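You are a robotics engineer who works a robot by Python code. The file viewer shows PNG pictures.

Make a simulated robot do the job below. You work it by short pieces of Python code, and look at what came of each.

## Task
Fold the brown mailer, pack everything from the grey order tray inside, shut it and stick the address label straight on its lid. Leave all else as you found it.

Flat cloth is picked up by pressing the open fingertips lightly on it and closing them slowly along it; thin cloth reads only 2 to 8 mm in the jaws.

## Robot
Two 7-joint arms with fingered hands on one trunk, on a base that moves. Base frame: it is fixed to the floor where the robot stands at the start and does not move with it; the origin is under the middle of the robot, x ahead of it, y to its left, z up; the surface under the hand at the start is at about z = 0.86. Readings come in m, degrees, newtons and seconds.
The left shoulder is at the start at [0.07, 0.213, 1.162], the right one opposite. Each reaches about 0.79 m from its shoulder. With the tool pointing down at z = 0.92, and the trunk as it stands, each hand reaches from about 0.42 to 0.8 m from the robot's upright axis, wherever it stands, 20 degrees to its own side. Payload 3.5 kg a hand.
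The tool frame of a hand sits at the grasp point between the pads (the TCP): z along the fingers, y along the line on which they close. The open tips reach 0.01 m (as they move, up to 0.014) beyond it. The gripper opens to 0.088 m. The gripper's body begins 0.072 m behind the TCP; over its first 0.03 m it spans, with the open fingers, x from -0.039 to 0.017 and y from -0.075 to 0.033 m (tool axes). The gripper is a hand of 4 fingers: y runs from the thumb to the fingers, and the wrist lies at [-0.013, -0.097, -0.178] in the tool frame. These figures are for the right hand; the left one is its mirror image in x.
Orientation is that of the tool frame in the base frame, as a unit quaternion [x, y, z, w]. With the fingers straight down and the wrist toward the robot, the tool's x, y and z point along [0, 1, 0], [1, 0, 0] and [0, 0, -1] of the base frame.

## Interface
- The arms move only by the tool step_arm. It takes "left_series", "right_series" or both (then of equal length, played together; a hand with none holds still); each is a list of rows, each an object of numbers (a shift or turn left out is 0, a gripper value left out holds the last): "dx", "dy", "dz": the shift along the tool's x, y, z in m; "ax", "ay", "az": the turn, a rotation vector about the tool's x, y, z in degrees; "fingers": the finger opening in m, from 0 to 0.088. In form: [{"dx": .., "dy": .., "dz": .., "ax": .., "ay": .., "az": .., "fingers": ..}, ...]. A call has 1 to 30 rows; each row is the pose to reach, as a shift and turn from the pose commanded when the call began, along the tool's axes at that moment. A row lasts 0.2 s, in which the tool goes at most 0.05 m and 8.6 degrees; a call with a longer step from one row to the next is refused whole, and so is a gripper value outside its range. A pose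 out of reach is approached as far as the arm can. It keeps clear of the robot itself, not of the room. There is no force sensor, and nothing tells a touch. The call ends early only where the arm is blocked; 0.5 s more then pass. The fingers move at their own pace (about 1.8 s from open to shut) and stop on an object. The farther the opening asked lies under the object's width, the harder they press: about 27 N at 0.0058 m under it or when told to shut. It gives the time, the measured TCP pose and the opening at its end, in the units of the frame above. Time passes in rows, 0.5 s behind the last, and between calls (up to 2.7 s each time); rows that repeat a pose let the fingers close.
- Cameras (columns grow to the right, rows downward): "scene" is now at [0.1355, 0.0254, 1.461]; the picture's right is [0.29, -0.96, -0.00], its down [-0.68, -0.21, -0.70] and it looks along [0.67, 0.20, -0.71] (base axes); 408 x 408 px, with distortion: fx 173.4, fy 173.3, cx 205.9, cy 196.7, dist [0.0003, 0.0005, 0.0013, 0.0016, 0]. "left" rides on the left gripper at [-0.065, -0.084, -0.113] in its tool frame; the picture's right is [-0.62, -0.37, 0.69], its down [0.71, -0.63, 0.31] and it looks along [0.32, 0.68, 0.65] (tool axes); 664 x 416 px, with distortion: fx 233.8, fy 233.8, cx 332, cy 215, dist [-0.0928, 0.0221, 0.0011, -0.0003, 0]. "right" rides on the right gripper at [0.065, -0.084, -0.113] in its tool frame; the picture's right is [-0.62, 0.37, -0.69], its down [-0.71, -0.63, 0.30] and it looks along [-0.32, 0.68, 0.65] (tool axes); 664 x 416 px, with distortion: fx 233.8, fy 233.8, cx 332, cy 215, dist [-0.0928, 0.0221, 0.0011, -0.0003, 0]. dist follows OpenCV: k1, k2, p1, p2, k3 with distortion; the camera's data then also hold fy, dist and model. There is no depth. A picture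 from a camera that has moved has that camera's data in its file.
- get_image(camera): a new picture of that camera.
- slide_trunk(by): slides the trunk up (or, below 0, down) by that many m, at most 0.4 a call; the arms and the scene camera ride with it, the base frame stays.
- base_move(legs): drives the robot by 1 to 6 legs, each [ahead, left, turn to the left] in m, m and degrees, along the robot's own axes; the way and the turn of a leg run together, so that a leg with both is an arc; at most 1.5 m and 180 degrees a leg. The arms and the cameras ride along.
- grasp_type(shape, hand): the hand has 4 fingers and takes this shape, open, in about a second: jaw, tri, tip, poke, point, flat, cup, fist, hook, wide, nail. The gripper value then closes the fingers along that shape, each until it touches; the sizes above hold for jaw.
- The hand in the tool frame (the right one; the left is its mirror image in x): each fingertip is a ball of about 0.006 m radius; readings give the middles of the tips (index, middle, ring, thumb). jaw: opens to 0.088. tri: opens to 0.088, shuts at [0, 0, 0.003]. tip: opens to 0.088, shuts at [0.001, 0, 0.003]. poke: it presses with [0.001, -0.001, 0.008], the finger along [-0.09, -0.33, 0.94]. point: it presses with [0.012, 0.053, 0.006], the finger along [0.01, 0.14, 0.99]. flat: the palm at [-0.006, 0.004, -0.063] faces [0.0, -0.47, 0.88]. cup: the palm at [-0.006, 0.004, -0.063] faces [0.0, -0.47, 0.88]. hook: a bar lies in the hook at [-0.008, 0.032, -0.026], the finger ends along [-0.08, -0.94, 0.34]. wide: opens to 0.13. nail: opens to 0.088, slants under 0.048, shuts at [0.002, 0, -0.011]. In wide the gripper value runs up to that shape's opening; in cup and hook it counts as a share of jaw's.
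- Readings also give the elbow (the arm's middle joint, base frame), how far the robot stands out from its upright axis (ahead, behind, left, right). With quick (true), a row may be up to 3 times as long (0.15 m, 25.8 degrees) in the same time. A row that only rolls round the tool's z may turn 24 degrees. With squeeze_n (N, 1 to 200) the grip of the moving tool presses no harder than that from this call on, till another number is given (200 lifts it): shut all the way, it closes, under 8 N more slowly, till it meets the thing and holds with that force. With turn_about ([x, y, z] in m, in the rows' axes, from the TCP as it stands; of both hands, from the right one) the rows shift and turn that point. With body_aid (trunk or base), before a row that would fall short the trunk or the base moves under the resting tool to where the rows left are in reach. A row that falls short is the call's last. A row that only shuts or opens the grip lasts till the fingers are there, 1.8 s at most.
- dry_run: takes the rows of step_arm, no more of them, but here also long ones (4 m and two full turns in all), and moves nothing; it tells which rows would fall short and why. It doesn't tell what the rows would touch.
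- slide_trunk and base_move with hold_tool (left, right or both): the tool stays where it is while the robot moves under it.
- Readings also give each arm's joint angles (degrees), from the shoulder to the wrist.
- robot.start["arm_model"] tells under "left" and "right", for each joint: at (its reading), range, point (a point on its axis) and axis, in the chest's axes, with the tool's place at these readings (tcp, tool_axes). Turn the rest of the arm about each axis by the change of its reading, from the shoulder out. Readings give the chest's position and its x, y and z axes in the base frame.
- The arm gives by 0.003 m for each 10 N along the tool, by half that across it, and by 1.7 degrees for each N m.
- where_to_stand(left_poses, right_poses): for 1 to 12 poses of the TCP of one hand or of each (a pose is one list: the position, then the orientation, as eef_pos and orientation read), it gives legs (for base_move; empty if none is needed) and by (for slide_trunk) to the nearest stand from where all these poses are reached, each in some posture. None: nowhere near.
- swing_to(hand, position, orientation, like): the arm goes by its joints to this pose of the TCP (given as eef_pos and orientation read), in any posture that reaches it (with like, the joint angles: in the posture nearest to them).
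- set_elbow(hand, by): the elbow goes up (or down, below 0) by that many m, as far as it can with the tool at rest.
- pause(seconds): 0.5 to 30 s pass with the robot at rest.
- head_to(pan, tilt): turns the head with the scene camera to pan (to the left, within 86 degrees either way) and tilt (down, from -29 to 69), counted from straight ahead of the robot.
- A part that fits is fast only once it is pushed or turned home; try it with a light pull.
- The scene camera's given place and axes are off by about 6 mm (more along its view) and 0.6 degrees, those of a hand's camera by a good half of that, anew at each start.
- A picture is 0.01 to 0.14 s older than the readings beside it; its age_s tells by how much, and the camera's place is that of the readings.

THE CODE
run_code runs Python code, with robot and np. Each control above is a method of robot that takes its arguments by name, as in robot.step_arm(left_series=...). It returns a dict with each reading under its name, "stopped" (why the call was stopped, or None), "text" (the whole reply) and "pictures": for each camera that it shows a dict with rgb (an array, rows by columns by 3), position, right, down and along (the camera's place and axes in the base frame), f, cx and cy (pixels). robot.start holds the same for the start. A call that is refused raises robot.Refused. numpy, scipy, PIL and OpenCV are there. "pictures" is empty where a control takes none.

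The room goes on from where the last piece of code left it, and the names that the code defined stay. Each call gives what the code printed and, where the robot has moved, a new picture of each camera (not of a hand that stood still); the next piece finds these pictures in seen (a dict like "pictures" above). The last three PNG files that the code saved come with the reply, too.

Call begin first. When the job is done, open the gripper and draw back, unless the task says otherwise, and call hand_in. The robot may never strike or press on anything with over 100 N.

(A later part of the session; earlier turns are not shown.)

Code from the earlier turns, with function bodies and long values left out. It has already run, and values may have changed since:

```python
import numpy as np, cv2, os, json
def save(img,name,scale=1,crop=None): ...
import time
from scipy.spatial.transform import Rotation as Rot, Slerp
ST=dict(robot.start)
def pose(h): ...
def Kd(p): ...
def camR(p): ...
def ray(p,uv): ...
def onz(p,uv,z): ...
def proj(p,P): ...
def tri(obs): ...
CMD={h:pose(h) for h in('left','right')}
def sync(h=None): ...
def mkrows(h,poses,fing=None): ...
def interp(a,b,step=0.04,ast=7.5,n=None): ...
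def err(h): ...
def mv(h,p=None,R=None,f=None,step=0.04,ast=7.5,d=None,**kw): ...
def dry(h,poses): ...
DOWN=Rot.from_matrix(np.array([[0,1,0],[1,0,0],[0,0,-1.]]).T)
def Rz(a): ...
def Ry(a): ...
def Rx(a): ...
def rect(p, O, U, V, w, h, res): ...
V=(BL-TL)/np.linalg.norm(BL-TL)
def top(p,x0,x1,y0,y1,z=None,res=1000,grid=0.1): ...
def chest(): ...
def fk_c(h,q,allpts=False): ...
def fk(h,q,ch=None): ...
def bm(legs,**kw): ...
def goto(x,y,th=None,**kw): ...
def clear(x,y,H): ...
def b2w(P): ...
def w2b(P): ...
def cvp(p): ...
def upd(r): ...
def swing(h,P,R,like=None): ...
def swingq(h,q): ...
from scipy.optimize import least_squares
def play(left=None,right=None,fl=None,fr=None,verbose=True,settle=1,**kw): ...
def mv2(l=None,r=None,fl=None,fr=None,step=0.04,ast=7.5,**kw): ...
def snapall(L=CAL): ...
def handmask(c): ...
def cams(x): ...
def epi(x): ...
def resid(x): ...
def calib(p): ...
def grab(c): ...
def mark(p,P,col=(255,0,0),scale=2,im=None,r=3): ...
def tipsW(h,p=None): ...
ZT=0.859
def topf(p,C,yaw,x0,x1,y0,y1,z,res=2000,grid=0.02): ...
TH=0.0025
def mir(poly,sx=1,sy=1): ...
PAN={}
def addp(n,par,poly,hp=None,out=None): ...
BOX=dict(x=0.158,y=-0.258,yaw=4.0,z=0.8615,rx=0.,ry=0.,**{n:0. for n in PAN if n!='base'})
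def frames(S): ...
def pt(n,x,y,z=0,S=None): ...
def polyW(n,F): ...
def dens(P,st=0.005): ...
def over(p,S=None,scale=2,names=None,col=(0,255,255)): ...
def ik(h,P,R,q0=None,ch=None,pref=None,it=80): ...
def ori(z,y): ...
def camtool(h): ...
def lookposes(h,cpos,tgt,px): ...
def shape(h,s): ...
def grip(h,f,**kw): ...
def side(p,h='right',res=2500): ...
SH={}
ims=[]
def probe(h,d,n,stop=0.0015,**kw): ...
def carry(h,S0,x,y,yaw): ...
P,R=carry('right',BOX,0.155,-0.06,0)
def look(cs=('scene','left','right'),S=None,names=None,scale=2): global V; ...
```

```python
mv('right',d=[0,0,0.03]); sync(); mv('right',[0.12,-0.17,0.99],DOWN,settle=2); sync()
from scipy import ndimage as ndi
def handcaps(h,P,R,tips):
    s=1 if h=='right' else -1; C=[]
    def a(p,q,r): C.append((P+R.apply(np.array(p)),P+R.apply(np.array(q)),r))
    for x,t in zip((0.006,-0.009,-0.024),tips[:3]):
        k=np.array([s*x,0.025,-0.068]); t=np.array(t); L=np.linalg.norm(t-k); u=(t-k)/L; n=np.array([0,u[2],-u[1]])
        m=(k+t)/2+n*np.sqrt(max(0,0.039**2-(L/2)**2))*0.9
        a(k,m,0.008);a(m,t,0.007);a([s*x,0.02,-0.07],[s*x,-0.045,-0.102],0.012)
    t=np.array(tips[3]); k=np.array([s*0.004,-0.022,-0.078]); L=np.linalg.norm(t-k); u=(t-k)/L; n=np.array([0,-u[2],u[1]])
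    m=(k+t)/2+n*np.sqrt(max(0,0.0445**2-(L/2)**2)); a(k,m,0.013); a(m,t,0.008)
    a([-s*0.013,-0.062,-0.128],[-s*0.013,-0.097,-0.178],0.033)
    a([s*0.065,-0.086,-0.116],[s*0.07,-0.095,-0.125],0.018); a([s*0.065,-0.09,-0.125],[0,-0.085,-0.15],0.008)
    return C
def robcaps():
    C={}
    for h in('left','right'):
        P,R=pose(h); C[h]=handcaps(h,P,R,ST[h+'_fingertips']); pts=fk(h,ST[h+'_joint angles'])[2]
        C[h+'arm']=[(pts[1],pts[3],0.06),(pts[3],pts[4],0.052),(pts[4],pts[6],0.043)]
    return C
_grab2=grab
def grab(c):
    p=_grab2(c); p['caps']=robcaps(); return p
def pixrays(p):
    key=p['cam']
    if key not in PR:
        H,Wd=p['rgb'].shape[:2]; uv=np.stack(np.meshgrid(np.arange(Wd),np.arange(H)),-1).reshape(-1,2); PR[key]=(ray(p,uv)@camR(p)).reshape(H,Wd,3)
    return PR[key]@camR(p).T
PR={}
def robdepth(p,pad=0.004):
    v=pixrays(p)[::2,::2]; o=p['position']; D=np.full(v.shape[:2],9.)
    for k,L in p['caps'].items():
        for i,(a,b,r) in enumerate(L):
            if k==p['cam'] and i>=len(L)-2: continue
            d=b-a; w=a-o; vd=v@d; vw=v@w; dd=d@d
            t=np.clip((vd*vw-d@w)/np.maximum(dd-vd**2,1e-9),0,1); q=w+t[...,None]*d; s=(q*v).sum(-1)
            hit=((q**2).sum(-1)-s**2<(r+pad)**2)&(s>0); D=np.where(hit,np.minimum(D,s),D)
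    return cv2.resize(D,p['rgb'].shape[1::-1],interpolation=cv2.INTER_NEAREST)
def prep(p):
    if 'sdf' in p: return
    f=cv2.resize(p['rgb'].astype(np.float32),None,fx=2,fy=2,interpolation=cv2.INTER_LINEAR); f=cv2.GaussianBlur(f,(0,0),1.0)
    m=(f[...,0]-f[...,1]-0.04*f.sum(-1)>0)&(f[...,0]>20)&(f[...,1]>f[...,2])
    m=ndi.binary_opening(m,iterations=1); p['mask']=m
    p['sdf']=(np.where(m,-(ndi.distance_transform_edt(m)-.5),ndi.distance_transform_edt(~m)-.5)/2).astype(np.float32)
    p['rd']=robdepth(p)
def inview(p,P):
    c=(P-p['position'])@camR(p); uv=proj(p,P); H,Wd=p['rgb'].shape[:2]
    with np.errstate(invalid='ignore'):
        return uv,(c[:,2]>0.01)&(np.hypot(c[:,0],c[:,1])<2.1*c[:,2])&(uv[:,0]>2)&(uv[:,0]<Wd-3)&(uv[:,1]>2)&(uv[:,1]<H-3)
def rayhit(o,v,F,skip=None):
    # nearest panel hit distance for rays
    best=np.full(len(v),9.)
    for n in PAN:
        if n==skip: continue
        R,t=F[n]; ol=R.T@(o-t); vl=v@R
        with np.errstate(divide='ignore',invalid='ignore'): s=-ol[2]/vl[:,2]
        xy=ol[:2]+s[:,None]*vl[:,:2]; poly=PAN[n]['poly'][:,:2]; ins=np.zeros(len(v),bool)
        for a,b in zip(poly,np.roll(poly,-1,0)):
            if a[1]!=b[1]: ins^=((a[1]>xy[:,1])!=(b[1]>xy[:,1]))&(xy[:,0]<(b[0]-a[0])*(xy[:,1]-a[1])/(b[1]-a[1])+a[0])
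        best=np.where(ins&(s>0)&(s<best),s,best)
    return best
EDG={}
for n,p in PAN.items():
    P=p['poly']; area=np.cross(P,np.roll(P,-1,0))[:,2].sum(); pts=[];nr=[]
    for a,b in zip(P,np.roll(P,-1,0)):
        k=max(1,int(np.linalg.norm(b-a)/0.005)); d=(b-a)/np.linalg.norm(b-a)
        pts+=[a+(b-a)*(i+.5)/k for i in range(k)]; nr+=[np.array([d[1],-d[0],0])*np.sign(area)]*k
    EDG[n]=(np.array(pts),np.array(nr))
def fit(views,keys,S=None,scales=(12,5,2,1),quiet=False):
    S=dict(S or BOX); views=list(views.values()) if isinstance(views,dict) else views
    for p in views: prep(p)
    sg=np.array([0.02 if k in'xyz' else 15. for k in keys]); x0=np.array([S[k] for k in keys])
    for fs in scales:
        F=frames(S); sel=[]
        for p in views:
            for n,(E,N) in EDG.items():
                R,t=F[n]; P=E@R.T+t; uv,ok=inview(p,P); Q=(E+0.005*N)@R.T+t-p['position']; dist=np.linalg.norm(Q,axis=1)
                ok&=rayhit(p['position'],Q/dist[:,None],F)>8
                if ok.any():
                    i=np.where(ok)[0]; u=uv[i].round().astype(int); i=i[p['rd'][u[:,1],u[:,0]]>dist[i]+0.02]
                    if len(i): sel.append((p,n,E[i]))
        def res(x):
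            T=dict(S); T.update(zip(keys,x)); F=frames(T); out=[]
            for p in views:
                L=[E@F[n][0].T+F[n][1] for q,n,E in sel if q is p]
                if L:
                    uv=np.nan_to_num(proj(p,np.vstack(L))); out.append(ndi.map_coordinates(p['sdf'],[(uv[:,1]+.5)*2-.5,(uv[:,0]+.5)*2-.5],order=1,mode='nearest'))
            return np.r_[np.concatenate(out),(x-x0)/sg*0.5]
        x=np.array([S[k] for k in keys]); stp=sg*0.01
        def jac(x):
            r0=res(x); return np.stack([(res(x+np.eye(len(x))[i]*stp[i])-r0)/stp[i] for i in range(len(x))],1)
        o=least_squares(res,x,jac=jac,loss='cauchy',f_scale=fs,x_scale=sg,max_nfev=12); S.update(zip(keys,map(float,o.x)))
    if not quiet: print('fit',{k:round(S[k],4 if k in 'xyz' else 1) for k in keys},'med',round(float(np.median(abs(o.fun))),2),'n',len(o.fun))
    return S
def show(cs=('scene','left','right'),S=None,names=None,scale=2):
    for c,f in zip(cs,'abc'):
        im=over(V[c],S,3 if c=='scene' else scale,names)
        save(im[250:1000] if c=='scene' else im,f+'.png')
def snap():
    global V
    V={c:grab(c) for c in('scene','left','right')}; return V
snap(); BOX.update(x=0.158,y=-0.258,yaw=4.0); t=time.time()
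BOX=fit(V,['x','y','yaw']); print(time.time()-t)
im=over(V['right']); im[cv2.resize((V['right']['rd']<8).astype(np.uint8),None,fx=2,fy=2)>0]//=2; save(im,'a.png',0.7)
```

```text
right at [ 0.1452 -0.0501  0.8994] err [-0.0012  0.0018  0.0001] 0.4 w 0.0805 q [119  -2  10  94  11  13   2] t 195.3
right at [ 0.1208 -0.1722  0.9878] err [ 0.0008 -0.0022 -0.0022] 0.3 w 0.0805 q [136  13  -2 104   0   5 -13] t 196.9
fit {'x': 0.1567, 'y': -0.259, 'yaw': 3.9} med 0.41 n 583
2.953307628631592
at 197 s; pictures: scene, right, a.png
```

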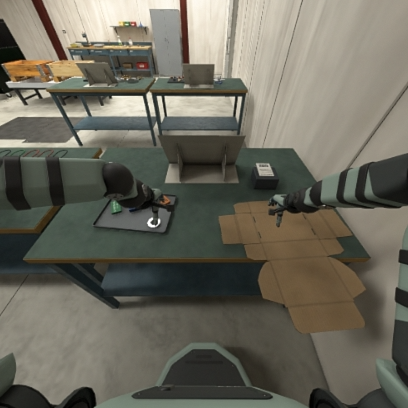

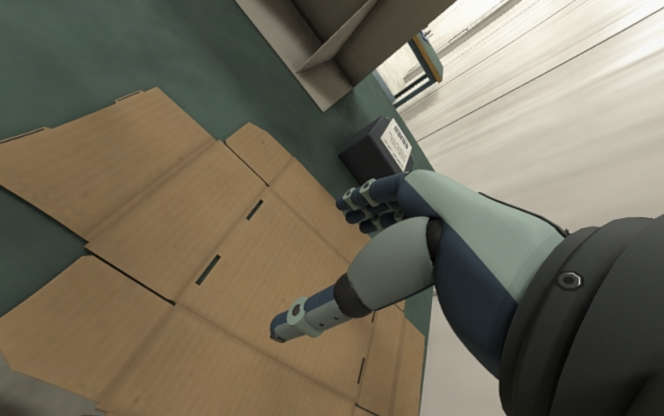

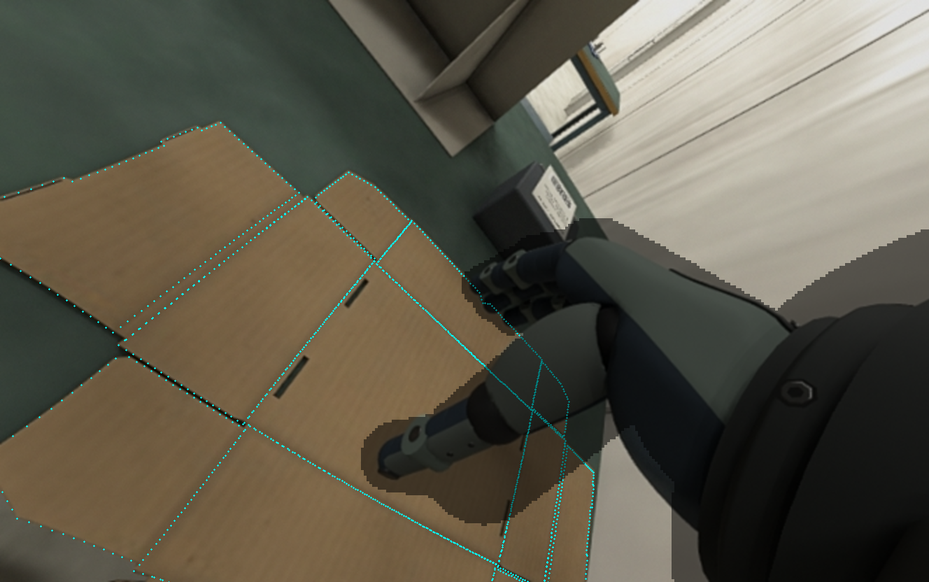

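```python
TIPS={('jaw',0.088):[[0.005,0.049,0.002],[-0.009,0.05,0.003],[-0.023,0.05,0],[0,-0.05,0.001]],
 'nail':[[0.0015,0.0259,-0.0106],[-0.0087,-0.0027,-0.0395],[-0.0207,-0.0065,-0.048],[-0.0002,-0.0246,-0.0114]],
 'flat':[[0.0081,0.0795,-0.018],[-0.0082,0.0869,-0.0139],[-0.0271,0.0772,-0.0151],[0.0402,0.0441,-0.0387]],
 'point':[[0.0121,0.055,-0.0017],[-0.0081,-0.0058,-0.0445],[-0.0211,-0.0079,-0.0497],[0.0153,0.0284,-0.0231]],
 'poke':[[0.0009,0.0032,0.0028],[-0.008,-0.0031,-0.0348],[-0.0207,-0.0049,-0.0419],[0.0107,0.0012,-0.0313]],
 'hook':[[0.0062,0.0289,-0.0123],[-0.0091,0.0322,-0.0082],[-0.024,0.0278,-0.0115],[0.0419,0.0418,-0.0358]],
 'wide':[[0.0051,0.07,-0.0126],[-0.0094,0.0683,-0.0105],[-0.0234,0.0669,-0.0116],[0.0061,-0.0662,-0.0089]]}
def tips(h,s):
    if isinstance(s,str): T=np.array(TIPS[s])
    else:
        w=s/2+0.006; T=np.array([[0.005,w,0.003],[-0.009,w,0.003],[-0.023,w,0],[0,-w,0.002]])
    return T*[1 if h=='right' else -1,1,1]
PARTS=['i1','i2','pi','m1','m2','pm','r1','r2','pr','t1','t2','wrist','cam','brk']
def spheres(C):
    P=[];r=[];k=[]
    for j,(a,b,rr) in enumerate(C):
        n=max(2,int(np.linalg.norm(b-a)/(rr*0.6))+1); P.append(a+np.linspace(0,1,n)[:,None]*(b-a)); r+=[rr]*n; k+=[j]*n
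    return np.vstack(P),np.array(r),np.array(k)
def dpanel(P,n,F):
    R,t=F[n]; L=(P-t)@R; poly=PAN[n]['poly'][:,:2]; xy=L[:,:2]; ins=np.zeros(len(P),bool); d=np.full(len(P),9.)
    for a,b in zip(poly,np.roll(poly,-1,0)):
        e=b-a; s=np.clip((xy-a)@e/(e@e),0,1); d=np.minimum(d,np.linalg.norm(xy-a-s[:,None]*e,axis=1))
        if a[1]!=b[1]: ins^=((a[1]>xy[:,1])!=(b[1]>xy[:,1]))&(xy[:,0]<(b[0]-a[0])*(xy[:,1]-a[1])/(b[1]-a[1])+a[0])
    d[ins]=0; return np.hypot(d,np.maximum(0,abs(L[:,2]+TH/2)-TH/2))
STAT={'table':([0.005,-0.55,0.82],[0.86,0.82,ZT]),'wall':([-2,-1,0],[2,-0.575,3]),'card':([0.45,-0.10,0.8],[0.66,0.335,1.13]),
      'disp':([0.40,-0.30,0.8],[0.54,-0.165,0.94]),'tray':([0.115,0.245,0.8],[0.39,0.61,0.876])}
def dbox(P,lo,hi): return np.linalg.norm(np.maximum(0,np.maximum(np.array(lo)-P,P-np.array(hi))),axis=1)
def body(h,P,R,s,q0=None,useik=True):
    C=handcaps(h,np.array(P,float),R,tips(h,s)); q=e=m=None
    if useik:
        q,e,m=ik(h,P,R,q0,it=40); pts=fk(h,q)[2]; C=C+[(pts[4],pts[6],0.04),(pts[3],pts[4],0.048),(pts[1],pts[3],0.055)]
    return spheres(C),q,e,m
NM=PARTS+['wrist2','fore','upper']
def check(L=None,Rr=None,S=None,thr=0.008,useik=True,tag=''):
    F=frames(S or BOX); Bd={}; out=[]
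    for h,a in(('left',L),('right',Rr)):
        if a is None: continue
        (P,r,k),q,e,m=body(h,*a,useik=useik); Bd[h]=(P,r,k); hits=[]
        for n in PAN:
            d=dpanel(P,n,F)-r
            hits+=[f'{NM[j]}-{n}:{d[k==j].min()*1000:.0f}' for j in np.unique(k[d<thr])]
        for n,(lo,hi) in STAT.items():
            d=dbox(P,lo,hi)-r; hits+=[f'{NM[j]}-{n}:{d[k==j].min()*1000:.0f}' for j in np.unique(k[d<(thr if n=="table" else 0.025)])]
        out.append(h[0].upper()+(f' q{q.round().astype(int).tolist()} {"UNREACH %.3f"%e if e>0.002 else ""} m{m:.0f}' if useik else '')+' '+' '.join(hits))
    if len(Bd)==2:
        (P,r,k),(P2,r2,k2)=Bd['left'],Bd['right']; D=np.linalg.norm(P[:,None]-P2[None],axis=2)-r[:,None]-r2[None]; i,j=np.unravel_index(D.argmin(),D.shape)
        out.append(f'hh {NM[k[i]]}-{NM[k2[j]]}:{D.min()*1000:.0f}')
    print(tag,' | '.join(out))
def tcp_for(h,s,i,X,R):
    t=tips(h,s)[i] if isinstance(i,int) else tips(h,s)[list(i)].mean(0)
    return np.array(X)-R.apply(t)
mv2(([0.05,0.25,1.05],DOWN),([0.10,-0.1,1.03],DOWN)); 
goto(-0.37,-0.04,0); print(ST['chest position'])
Rl=Rz(-45)*Ry(-1.2)*DOWN; HOLD=(pt('base',0,65,8.5),Rl,0.088)
Rn=Rz(BOX['yaw'])*Ry(8)*DOWN
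for a in(0,30,60,90,120):
    S=dict(BOX,F=a); R=Rz(BOX['yaw'])*Ry(8-a/4)*DOWN
    X=pt('F',166,-60,4) if a==0 else pt('F',149,-60,-9,S)
    check(HOLD,(tcp_for('right','nail',0,X,R),R,'nail'),S,tag=a)
```

```text
left at [0.0483 0.2498 1.05  ] err [-0.0017 -0.0002  0.    ] 0.2 w 0.0878 q [134  32  52 122  57  12  -6] t 200.7
right at [ 0.1    -0.1012  1.0303] err [ 0.     -0.0012  0.0003] 0.5 w 0.0805 q [145   5   5 111   6   3  -2] t 200.7
base [np.float64(-0.3683), np.float64(-0.0352), 0.2] None [] [0.613, 0.265, 0.426, 0.283] 203.1
[-0.3663 -0.0361  1.2126]
0 L q[94, -11, 55, 68, 28, 9, -50]  m12 i2-base:-0 m2-base:-0 r2-base:3 t2-base:-3 i2-table:2 m2-table:2 r2-table:5 t2-table:-0 | R q[98, 11, 2, 50, -4, -20, -13]  m34 i2-F:5 t2-F:4 i2-table:-0 t2-table:6 | hh pm-cam:55
30 L q[94, -11, 55, 68, 28, 9, -50]  m12 i2-base:-0 m2-base:-0 r2-base:3 t2-base:-3 i2-table:2 m2-table:2 r2-table:5 t2-table:-0 | R q[108, 13, 1, 70, -6, -2, -15]  m36 i2-F:-3 m1-F:5 m2-F:6 r1-F:3 r2-F:4 | hh pi-cam:44
60 L q[94, -11, 55, 68, 28, 9, -50]  m12 i2-base:-0 m2-base:-0 r2-base:3 t2-base:-3 i2-table:2 m2-table:2 r2-table:5 t2-table:-0 | R q[115, 15, -1, 85, -9, 13, -19]  m38 i2-F:-0 m2-F:7 r1-F:4 r2-F:5 | hh pi-cam:51
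90 L q[94, -11, 55, 68, 28, 9, -50]  m12 i2-base:-0 m2-base:-0 r2-base:3 t2-base:-3 i2-table:2 m2-table:2 r2-table:5 t2-table:-0 | R q[119, 18, -4, 99, -15, 28, -25]  m41 i2-F:-0 r1-F:7 | hh wrist2-cam:60
120 L q[94, -11, 55, 68, 28, 9, -50]  m12 i2-base:-0 m2-base:-0 r2-base:3 t2-base:-3 m1-F:5 m2-F:8 r1-F:-7 r2-F:-5 pr-F:6 i2-table:2 m2-table:2 r2-table:5 t2-table:-0 | R q[117, 21, -8, 107, -30, 44, -38]  m37 i2-F:-1 | hh cam-cam:45
at 203 s; pictures: scene, right, left
```

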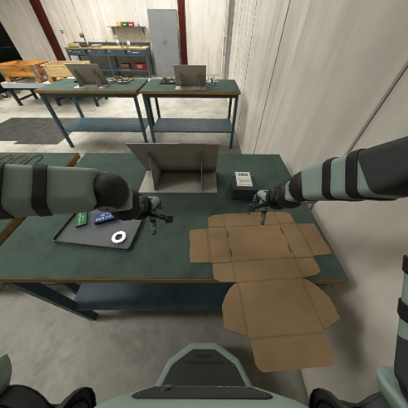

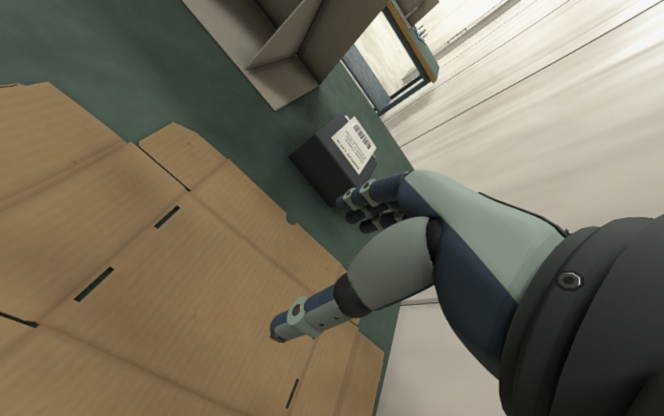

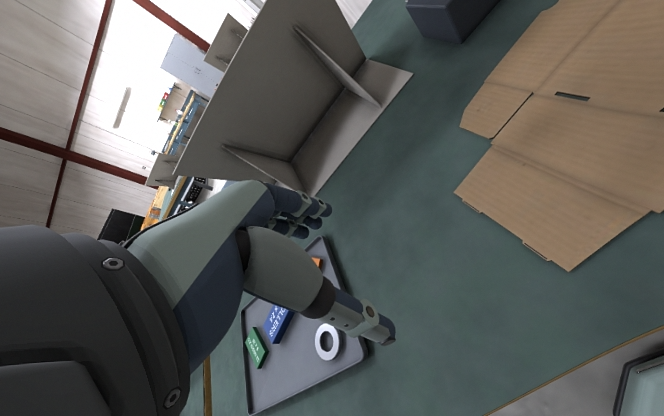

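```python
snap(); BOX=fit(V,['x','y','yaw'])
shape('right','nail'); grip('right',0.04,verbose=False); sync()
Ph=pt('base',-18,60,0); Rn=Rz(BOX['yaw'])*Ry(8)*DOWN
Xn=pt('F',172,-60,0); Xn[2]=ZT+0.007
Pn=tcp_for('right','nail',0,Xn,Rn)
mv2((Ph+[0,0,0.06],Rl),(Pn+[0,0,0.06],Rn),settle=2); sync()
mv2((Ph+[0,0,0.02],Rl),(Pn+[0,0,0.012],Rn),settle=3); sync()
mv('left',[Ph[0],Ph[1],0.868],Rl,step=0.006,settle=2)
mv('right',Pn+[0,0,0.006],Rn,settle=2)
probe('right',[0,0,-0.002],7,stop=0.0018)
snap(); save(V['left']['rgb'],'a.png',2)
```

```text
fit {'x': 0.1571, 'y': -0.2593, 'yaw': 4.0} med 0.43 n 633
left at [ 0.1377 -0.1978  0.9243] err [0.0028 0.003  0.0028] 0.3 w 0.0878 q [106 -11  54  79  29   8 -40] t 213.2
right at [ 0.3058 -0.31    0.9184] err [-0.0001  0.0005 -0.0007] 0.3 w 0.0409 q [108  11   2  57  -3 -22 -13] t 213.2
left at [ 0.1336 -0.2022  0.8804] err [-0.0014 -0.0014 -0.0011] 0.3 w 0.0878 q [100 -13  51  75  26  10 -41] t 214.6
right at [ 0.3045 -0.3112  0.8715] err [-0.0015 -0.0007  0.0004] 0.3 w 0.0409 q [100  10   2  51  -3 -20 -13] t 214.6
left at [ 0.1331 -0.2024  0.8705] err [-0.0019 -0.0016  0.0025] 0.5 w 0.0873 q [ 98 -14  50  74  24  11 -42] t 215.6
right at [ 0.3078 -0.312   0.8641] err [ 0.0019 -0.0015 -0.001 ] 0.4 w 0.0409 q [ 98  11   3  48  -4 -21 -13] t 217.2
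  cmd [ 0.306  -0.3105  0.8631] meas [ 0.307  -0.3111  0.8636] lag 0.0015 tipz [0.8707 0.9031 0.9111 0.8788] ang 0.4
  cmd [ 0.306  -0.3105  0.8611] meas [ 0.3077 -0.31    0.862 ] lag 0.0019 tipz [0.8691 0.9015 0.9095 0.8772] ang 0.4
at 219 s; pictures: scene, right, left, a.png
```

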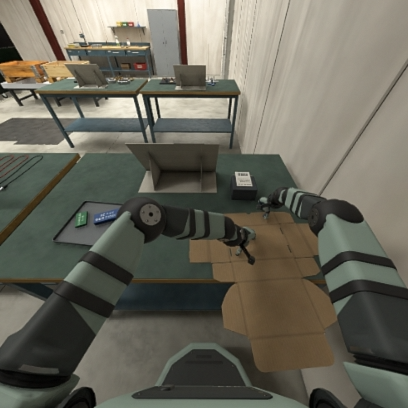

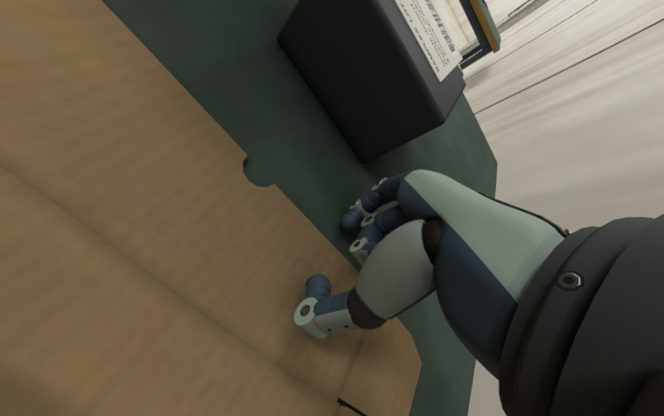

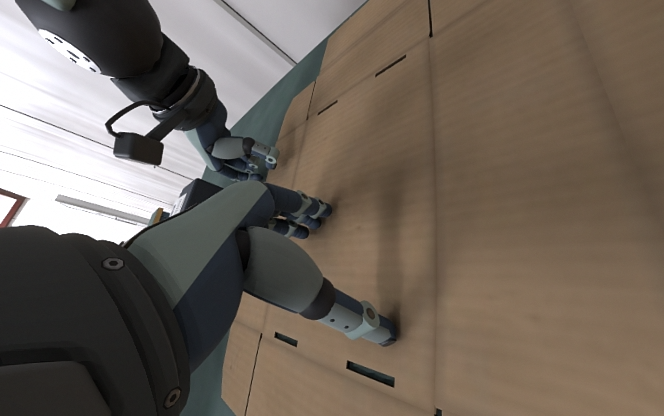

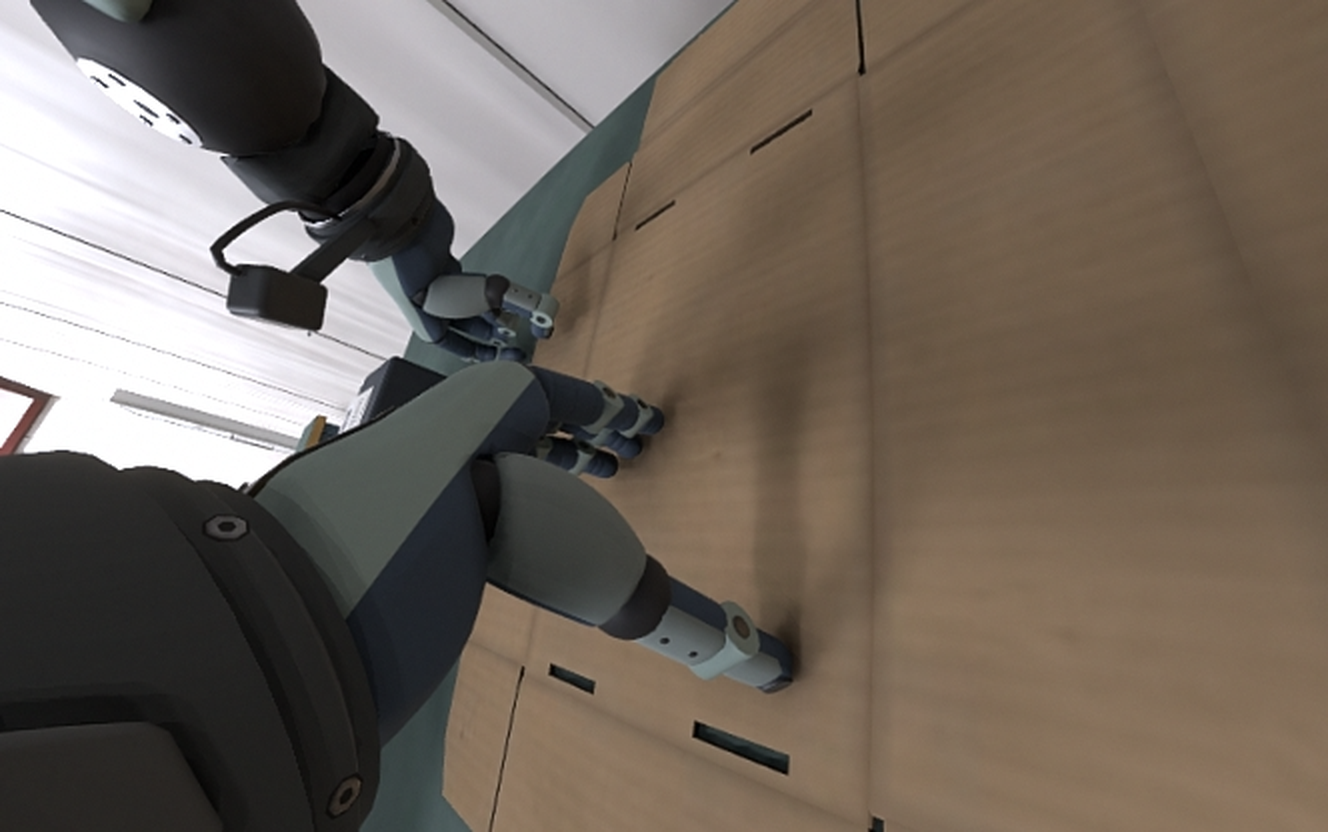

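```python
probe('right',[0,0,-0.0015],4,stop=0.0025)
print(ST['right_fingertips'])
p=grab('right'); save(p['rgb'],'a.png',5,(270,160,420,310))
```

```text
cmd [ 0.306  -0.3105  0.8596] meas [ 0.3078 -0.3114  0.8597] lag -0.0008 tipz [0.8668 0.8992 0.9071 0.875 ] ang 0.4
  cmd [ 0.306  -0.3105  0.8581] meas [ 0.3077 -0.3114  0.8592] lag 0.0002 tipz [0.8663 0.8987 0.9067 0.8744] ang 0.4
  cmd [ 0.306  -0.3105  0.8566] meas [ 0.3081 -0.3113  0.8583] lag 0.0008 tipz [0.8662 0.8978 0.9058 0.8735] ang 0.6
  cmd [ 0.306  -0.3105  0.8551] meas [ 0.3079 -0.3112  0.858 ] lag 0.0020 tipz [0.866  0.8975 0.9054 0.8731] ang 0.7
[[0.001, 0.025, -0.0114], [-0.0067, -0.0029, -0.0395], [-0.0208, -0.0067, -0.0471], [0.0, -0.0265, -0.0117]]
at 222 s; pictures: scene, right, a.png
```

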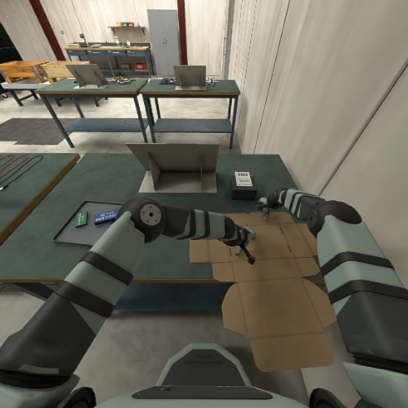

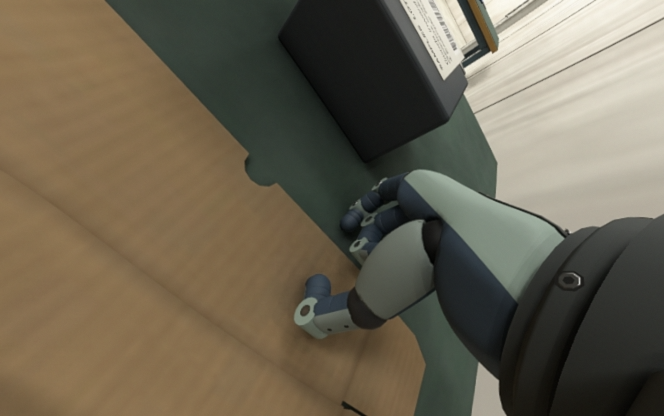

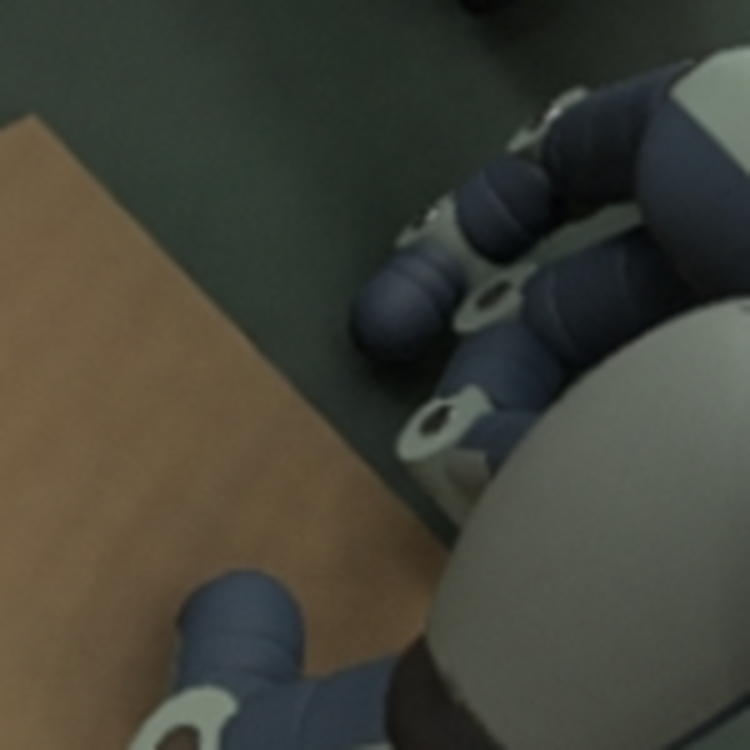

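```python
def inbox(X,S=None,n='base'):
    R,t=frames(S or BOX)[n]; return (np.array(X)-t)@R*1000
ux=Rz(BOX['yaw']).apply([1,0,0])
mv('right',d=[0,0,0.0015],verbose=False)
ims=[]
def crop(c,box,s=4): return cv2.resize(grab(c)['rgb'][box[1]:box[3],box[0]:box[2]],None,fx=s,fy=s,interpolation=cv2.INTER_CUBIC)
for d in (-0.012*ux,-0.005*ux,[0,0,0.004]-0.0005*ux,[0,0,0.006]-0.0005*ux):
    mv('right',d=d,step=0.002,verbose=False); print(err('right'),inbox(tipsW('right')[0]))
    ims.append(crop('right',(230,130,400,290),3))
save(np.vstack([np.hstack(ims[:2]),np.hstack(ims[2:])]),'a.png')
```

```text
(array([0.0031, 0.0002, 0.0023]), np.float64(0.6956128381925152)) [163.084  -61.1006   5.1445]
(array([0.0029, 0.0008, 0.0033]), np.float64(0.6956128381925152)) [158.8059 -59.771    5.2386]
(array([0.0032, 0.0006, 0.001 ]), np.float64(0.4524894258072254)) [160.3325 -59.8567   6.2426]
(array([ 0.003 , -0.0002,  0.0005]), np.float64(0.4802954789623515)) [157.4315 -61.0139  12.7667]
at 228 s; pictures: scene, right, left, a.png
```

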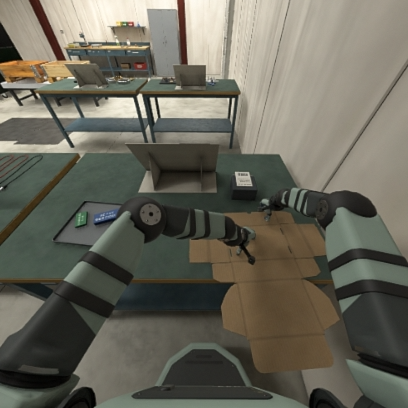

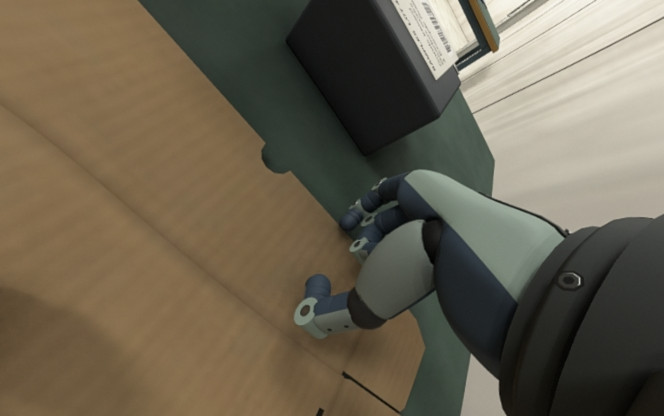

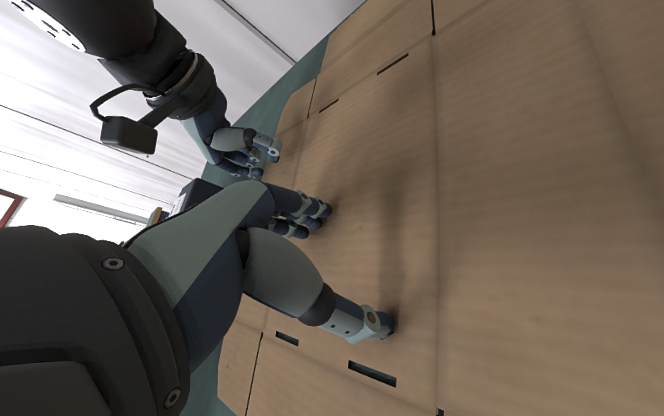

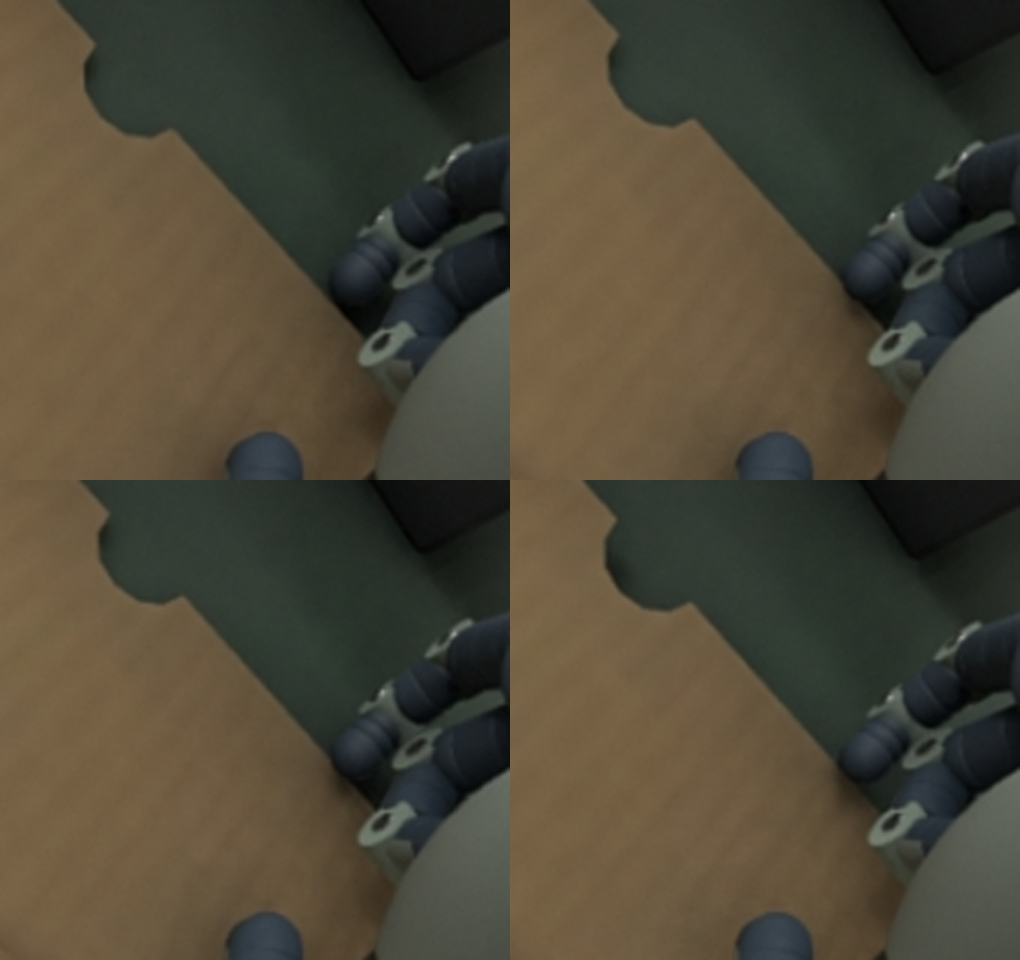

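```python
def hinge(n,S=None):
    F=frames(S or BOX); R,t=F[PAN[n]['par']]; return R@PAN[n]['hp']+t, R@np.cross(PAN[n]['out'],[0,0,1])
def about(Pq,n,ang,S=None,frac=1.0,piv=None):
    c,ax=hinge(n,S); Rr=Rot.from_rotvec(ax*np.radians(ang)); P,R=Pq
    if piv is None: return c+Rr.apply(P-c),Rr*R
    X=P+R.apply(piv); R2=Rot.from_rotvec(ax*np.radians(ang*frac))*R
    return c+Rr.apply(X-c)-R2.apply(piv),R2
ps=[about(CMD['right'],'F',a) for a in np.arange(3,37,3)]
check((*CMD['left'],0.088),(*ps[-1],'nail'),dict(BOX,F=41))
play(right=ps)
snap(); BOX['F']=40; BOX=fit(V,['x','y','yaw','F']); show(('left','right')); print(ST['left_fingertips'],inbox(tipsW('right')[0],n='F'))
```

```text
L q[94, -11, 55, 72, 28, 11, -48]  m12 i2-base:-2 m2-base:-2 r2-base:1 t2-base:-5 i2-table:0 m2-table:0 r2-table:3 t2-table:-2 | R q[107, 18, -2, 86, -24, 40, -28]  m41 i2-F:-2 | hh pi-cam:13
right at [ 0.2766 -0.3129  0.8923] err [ 0.0006 -0.0003 -0.0012] 0.5 w 0.0411 q [107  18  -2  87 -23  41 -28] t 233.4
fit {'x': 0.1555, 'y': -0.2586, 'yaw': 3.8, 'F': -597.1} med 0.8 n 371
[[-0.0052, 0.0486, 0.0022], [0.0098, 0.0501, 0.0032], [0.0229, 0.0498, -0.0006], [0.0001, -0.0469, 0.001]] [ 93.3485 -61.3236 -75.632 ]
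at 234 s; pictures: scene, right, a.png, b.png
```

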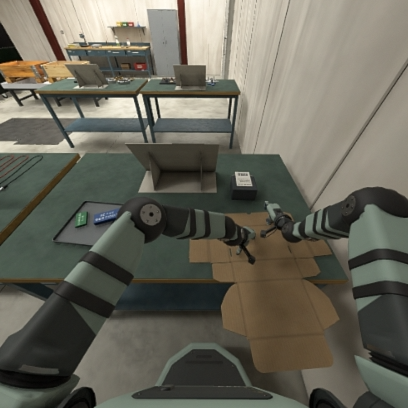

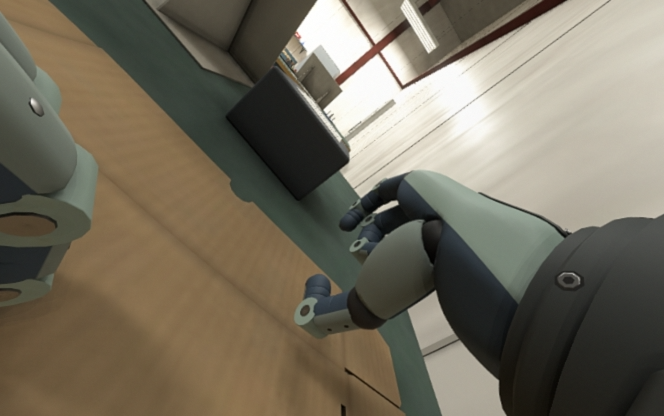

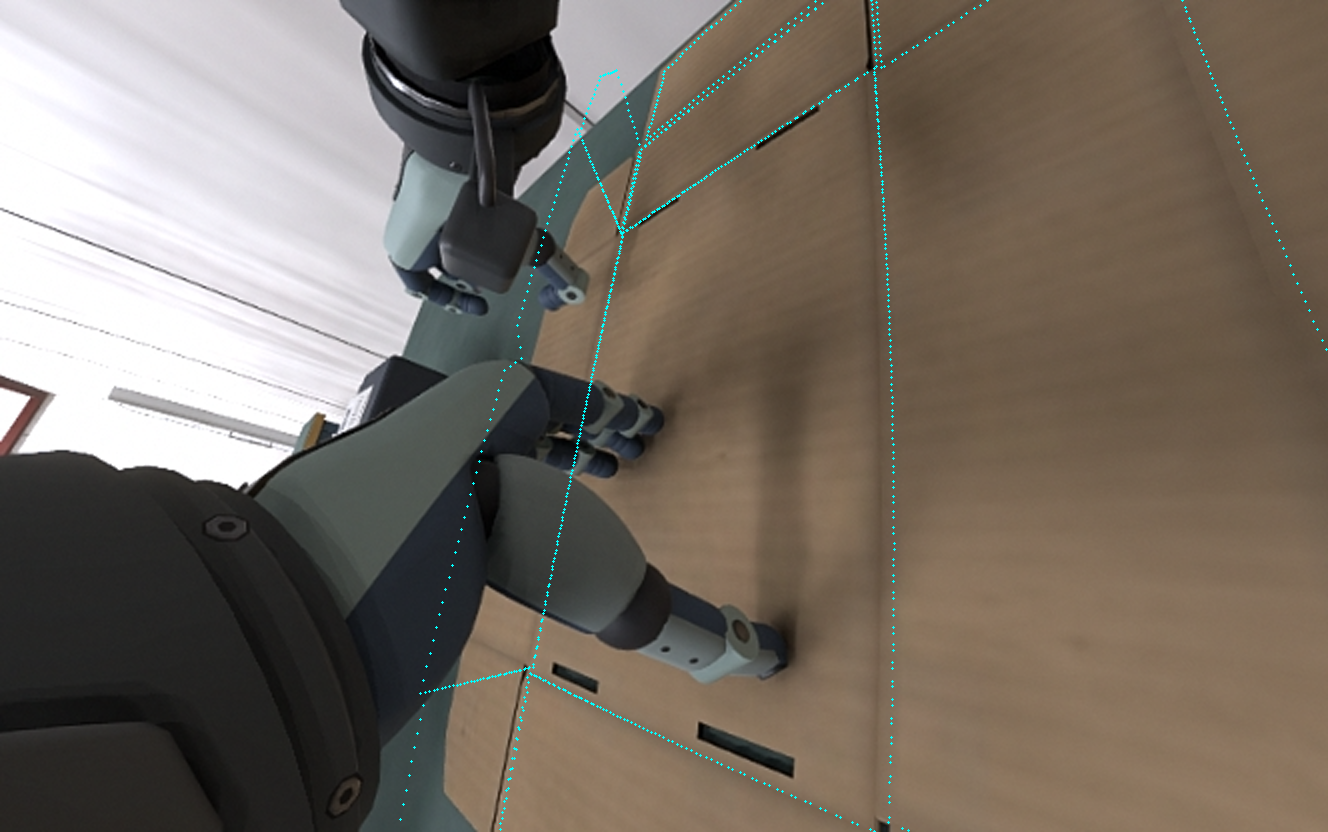

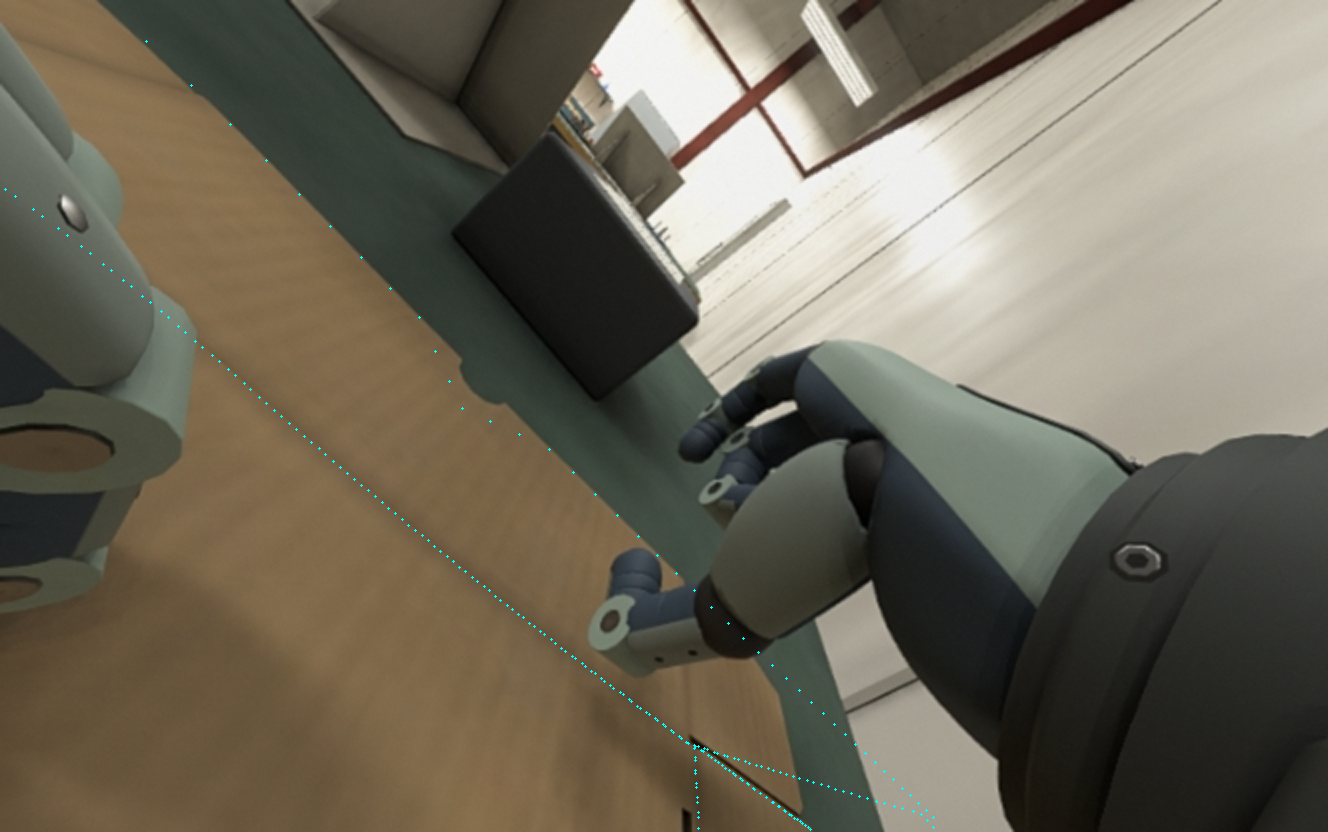

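```python
BOX['F']=3; BOX=fit(V,['x','y','yaw','F'],scales=(4,2,1)); show(('left',))
```

```text
fit {'x': 0.1554, 'y': -0.2588, 'yaw': 3.8, 'F': 1.2} med 0.54 n 414
at 234 s; pictures: a.png
```

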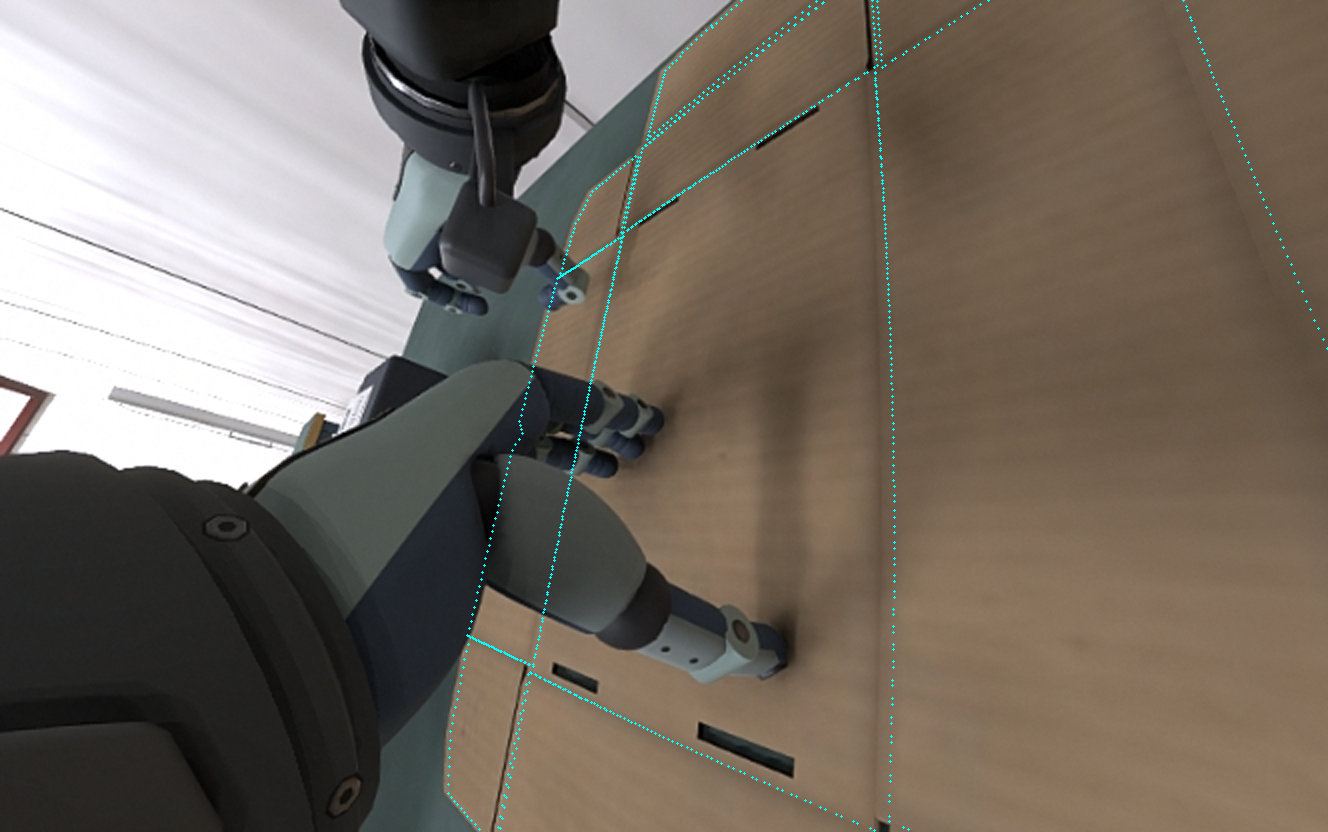

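```python
mv('left',d=[0,0,-0.001],verbose=False)
Rn=Rz(BOX['yaw'])*Ry(14)*DOWN; ux=Rz(BOX['yaw']).apply([1,0,0])
Xn=pt('base',170,-60,0); Xn[2]=0.8662
Pn=tcp_for('right','nail',0,Xn,Rn)
mv('right',Pn+[0,0,0.03],Rn,settle=3); sync('right')
mv('right',Pn+[0,0,0.004],Rn,settle=2)
probe('right',[0,0,-0.0015],6,stop=0.002)
mv('right',d=[0,0,0.0008],verbose=False)
x0=inbox(tipsW('right')[0])[0]
mv('right',d=-ux*(x0-155)/1000,step=0.003,verbose=False); print(err('right'),inbox(tipsW('right')[0]))
P0c=CMD['right'][0].copy(); T0=pt('base',154.5,-60,-1); ims=[]
def dpath(a,shr=0): return pt('F',154.5-shr,-60,-1,dict(BOX,F=a))-T0
al=0
for a,shr in((5,0),(12,0.5),(20,1),(30,2)):
    play(right=[(P0c+dpath(b,shr),Rn) for b in np.linspace(al,a,5)[1:]],verbose=False); al=a
    print(a,err('right'),inbox(tipsW('right')[0],dict(BOX,F=a),'F'))
    ims.append(np.hstack([crop('right',(230,120,420,290),2),crop('left',(200,50,390,220),2)]))
save(np.vstack([np.hstack(ims[:2]),np.hstack(ims[2:])]),'a.png')
```

```text
right at [ 0.3041 -0.311   0.893 ] err [ 0.0027 -0.0002  0.0008] 0.5 w 0.0411 q [100  10   2  44  -2 -34 -12] t 238.6
right at [ 0.3005 -0.3115  0.865 ] err [-0.0009 -0.0007 -0.0012] 0.4 w 0.0411 q [ 96   9   2  42  -2 -31 -12] t 239.5
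  cmd [ 0.3014 -0.3108  0.8647] meas [ 0.3    -0.3106  0.8652] lag 0.0017 tipz [0.8695 0.9043 0.9126 0.8829] ang 0.5
  cmd [ 0.3014 -0.3108  0.8632] meas [ 0.2999 -0.3113  0.8631] lag 0.0011 tipz [0.8674 0.9022 0.9105 0.8808] ang 0.4
  cmd [ 0.3014 -0.3108  0.8617] meas [ 0.3008 -0.311   0.8619] lag 0.0014 tipz [0.8669 0.901  0.9093 0.8796] ang 0.5
  cmd [ 0.3014 -0.3108  0.8602] meas [ 0.3018 -0.3113  0.8607] lag 0.0017 tipz [0.8658 0.8998 0.9081 0.8783] ang 0.6
  cmd [ 0.3014 -0.3108  0.8587] meas [ 0.3019 -0.311   0.8612] lag 0.0037 tipz [0.8664 0.9003 0.9086 0.8787] ang 0.7
(array([0.0019, 0.002 , 0.0039]), np.float64(0.912156161429804)) [158.0465 -58.9504   5.6228]
5 (array([ 0.0022, -0.0002,  0.0004]), np.float64(0.47499211832557436)) [157.5213 -60.4199   0.9432]
12 (array([ 0.0012,  0.0001, -0.0005]), np.float64(0.6037741575025304)) [156.8929 -61.8476   0.4332]
20 (array([-0.0023, -0.0001, -0.0013]), np.float64(0.3294322052992589)) [152.2256 -61.1922   1.0205]
30 (array([-0.0009, -0.0009,  0.0017]), np.float64(0.3294322052992589)) [154.3019 -62.0697   3.0387]
at 252 s; pictures: scene, right, a.png
```

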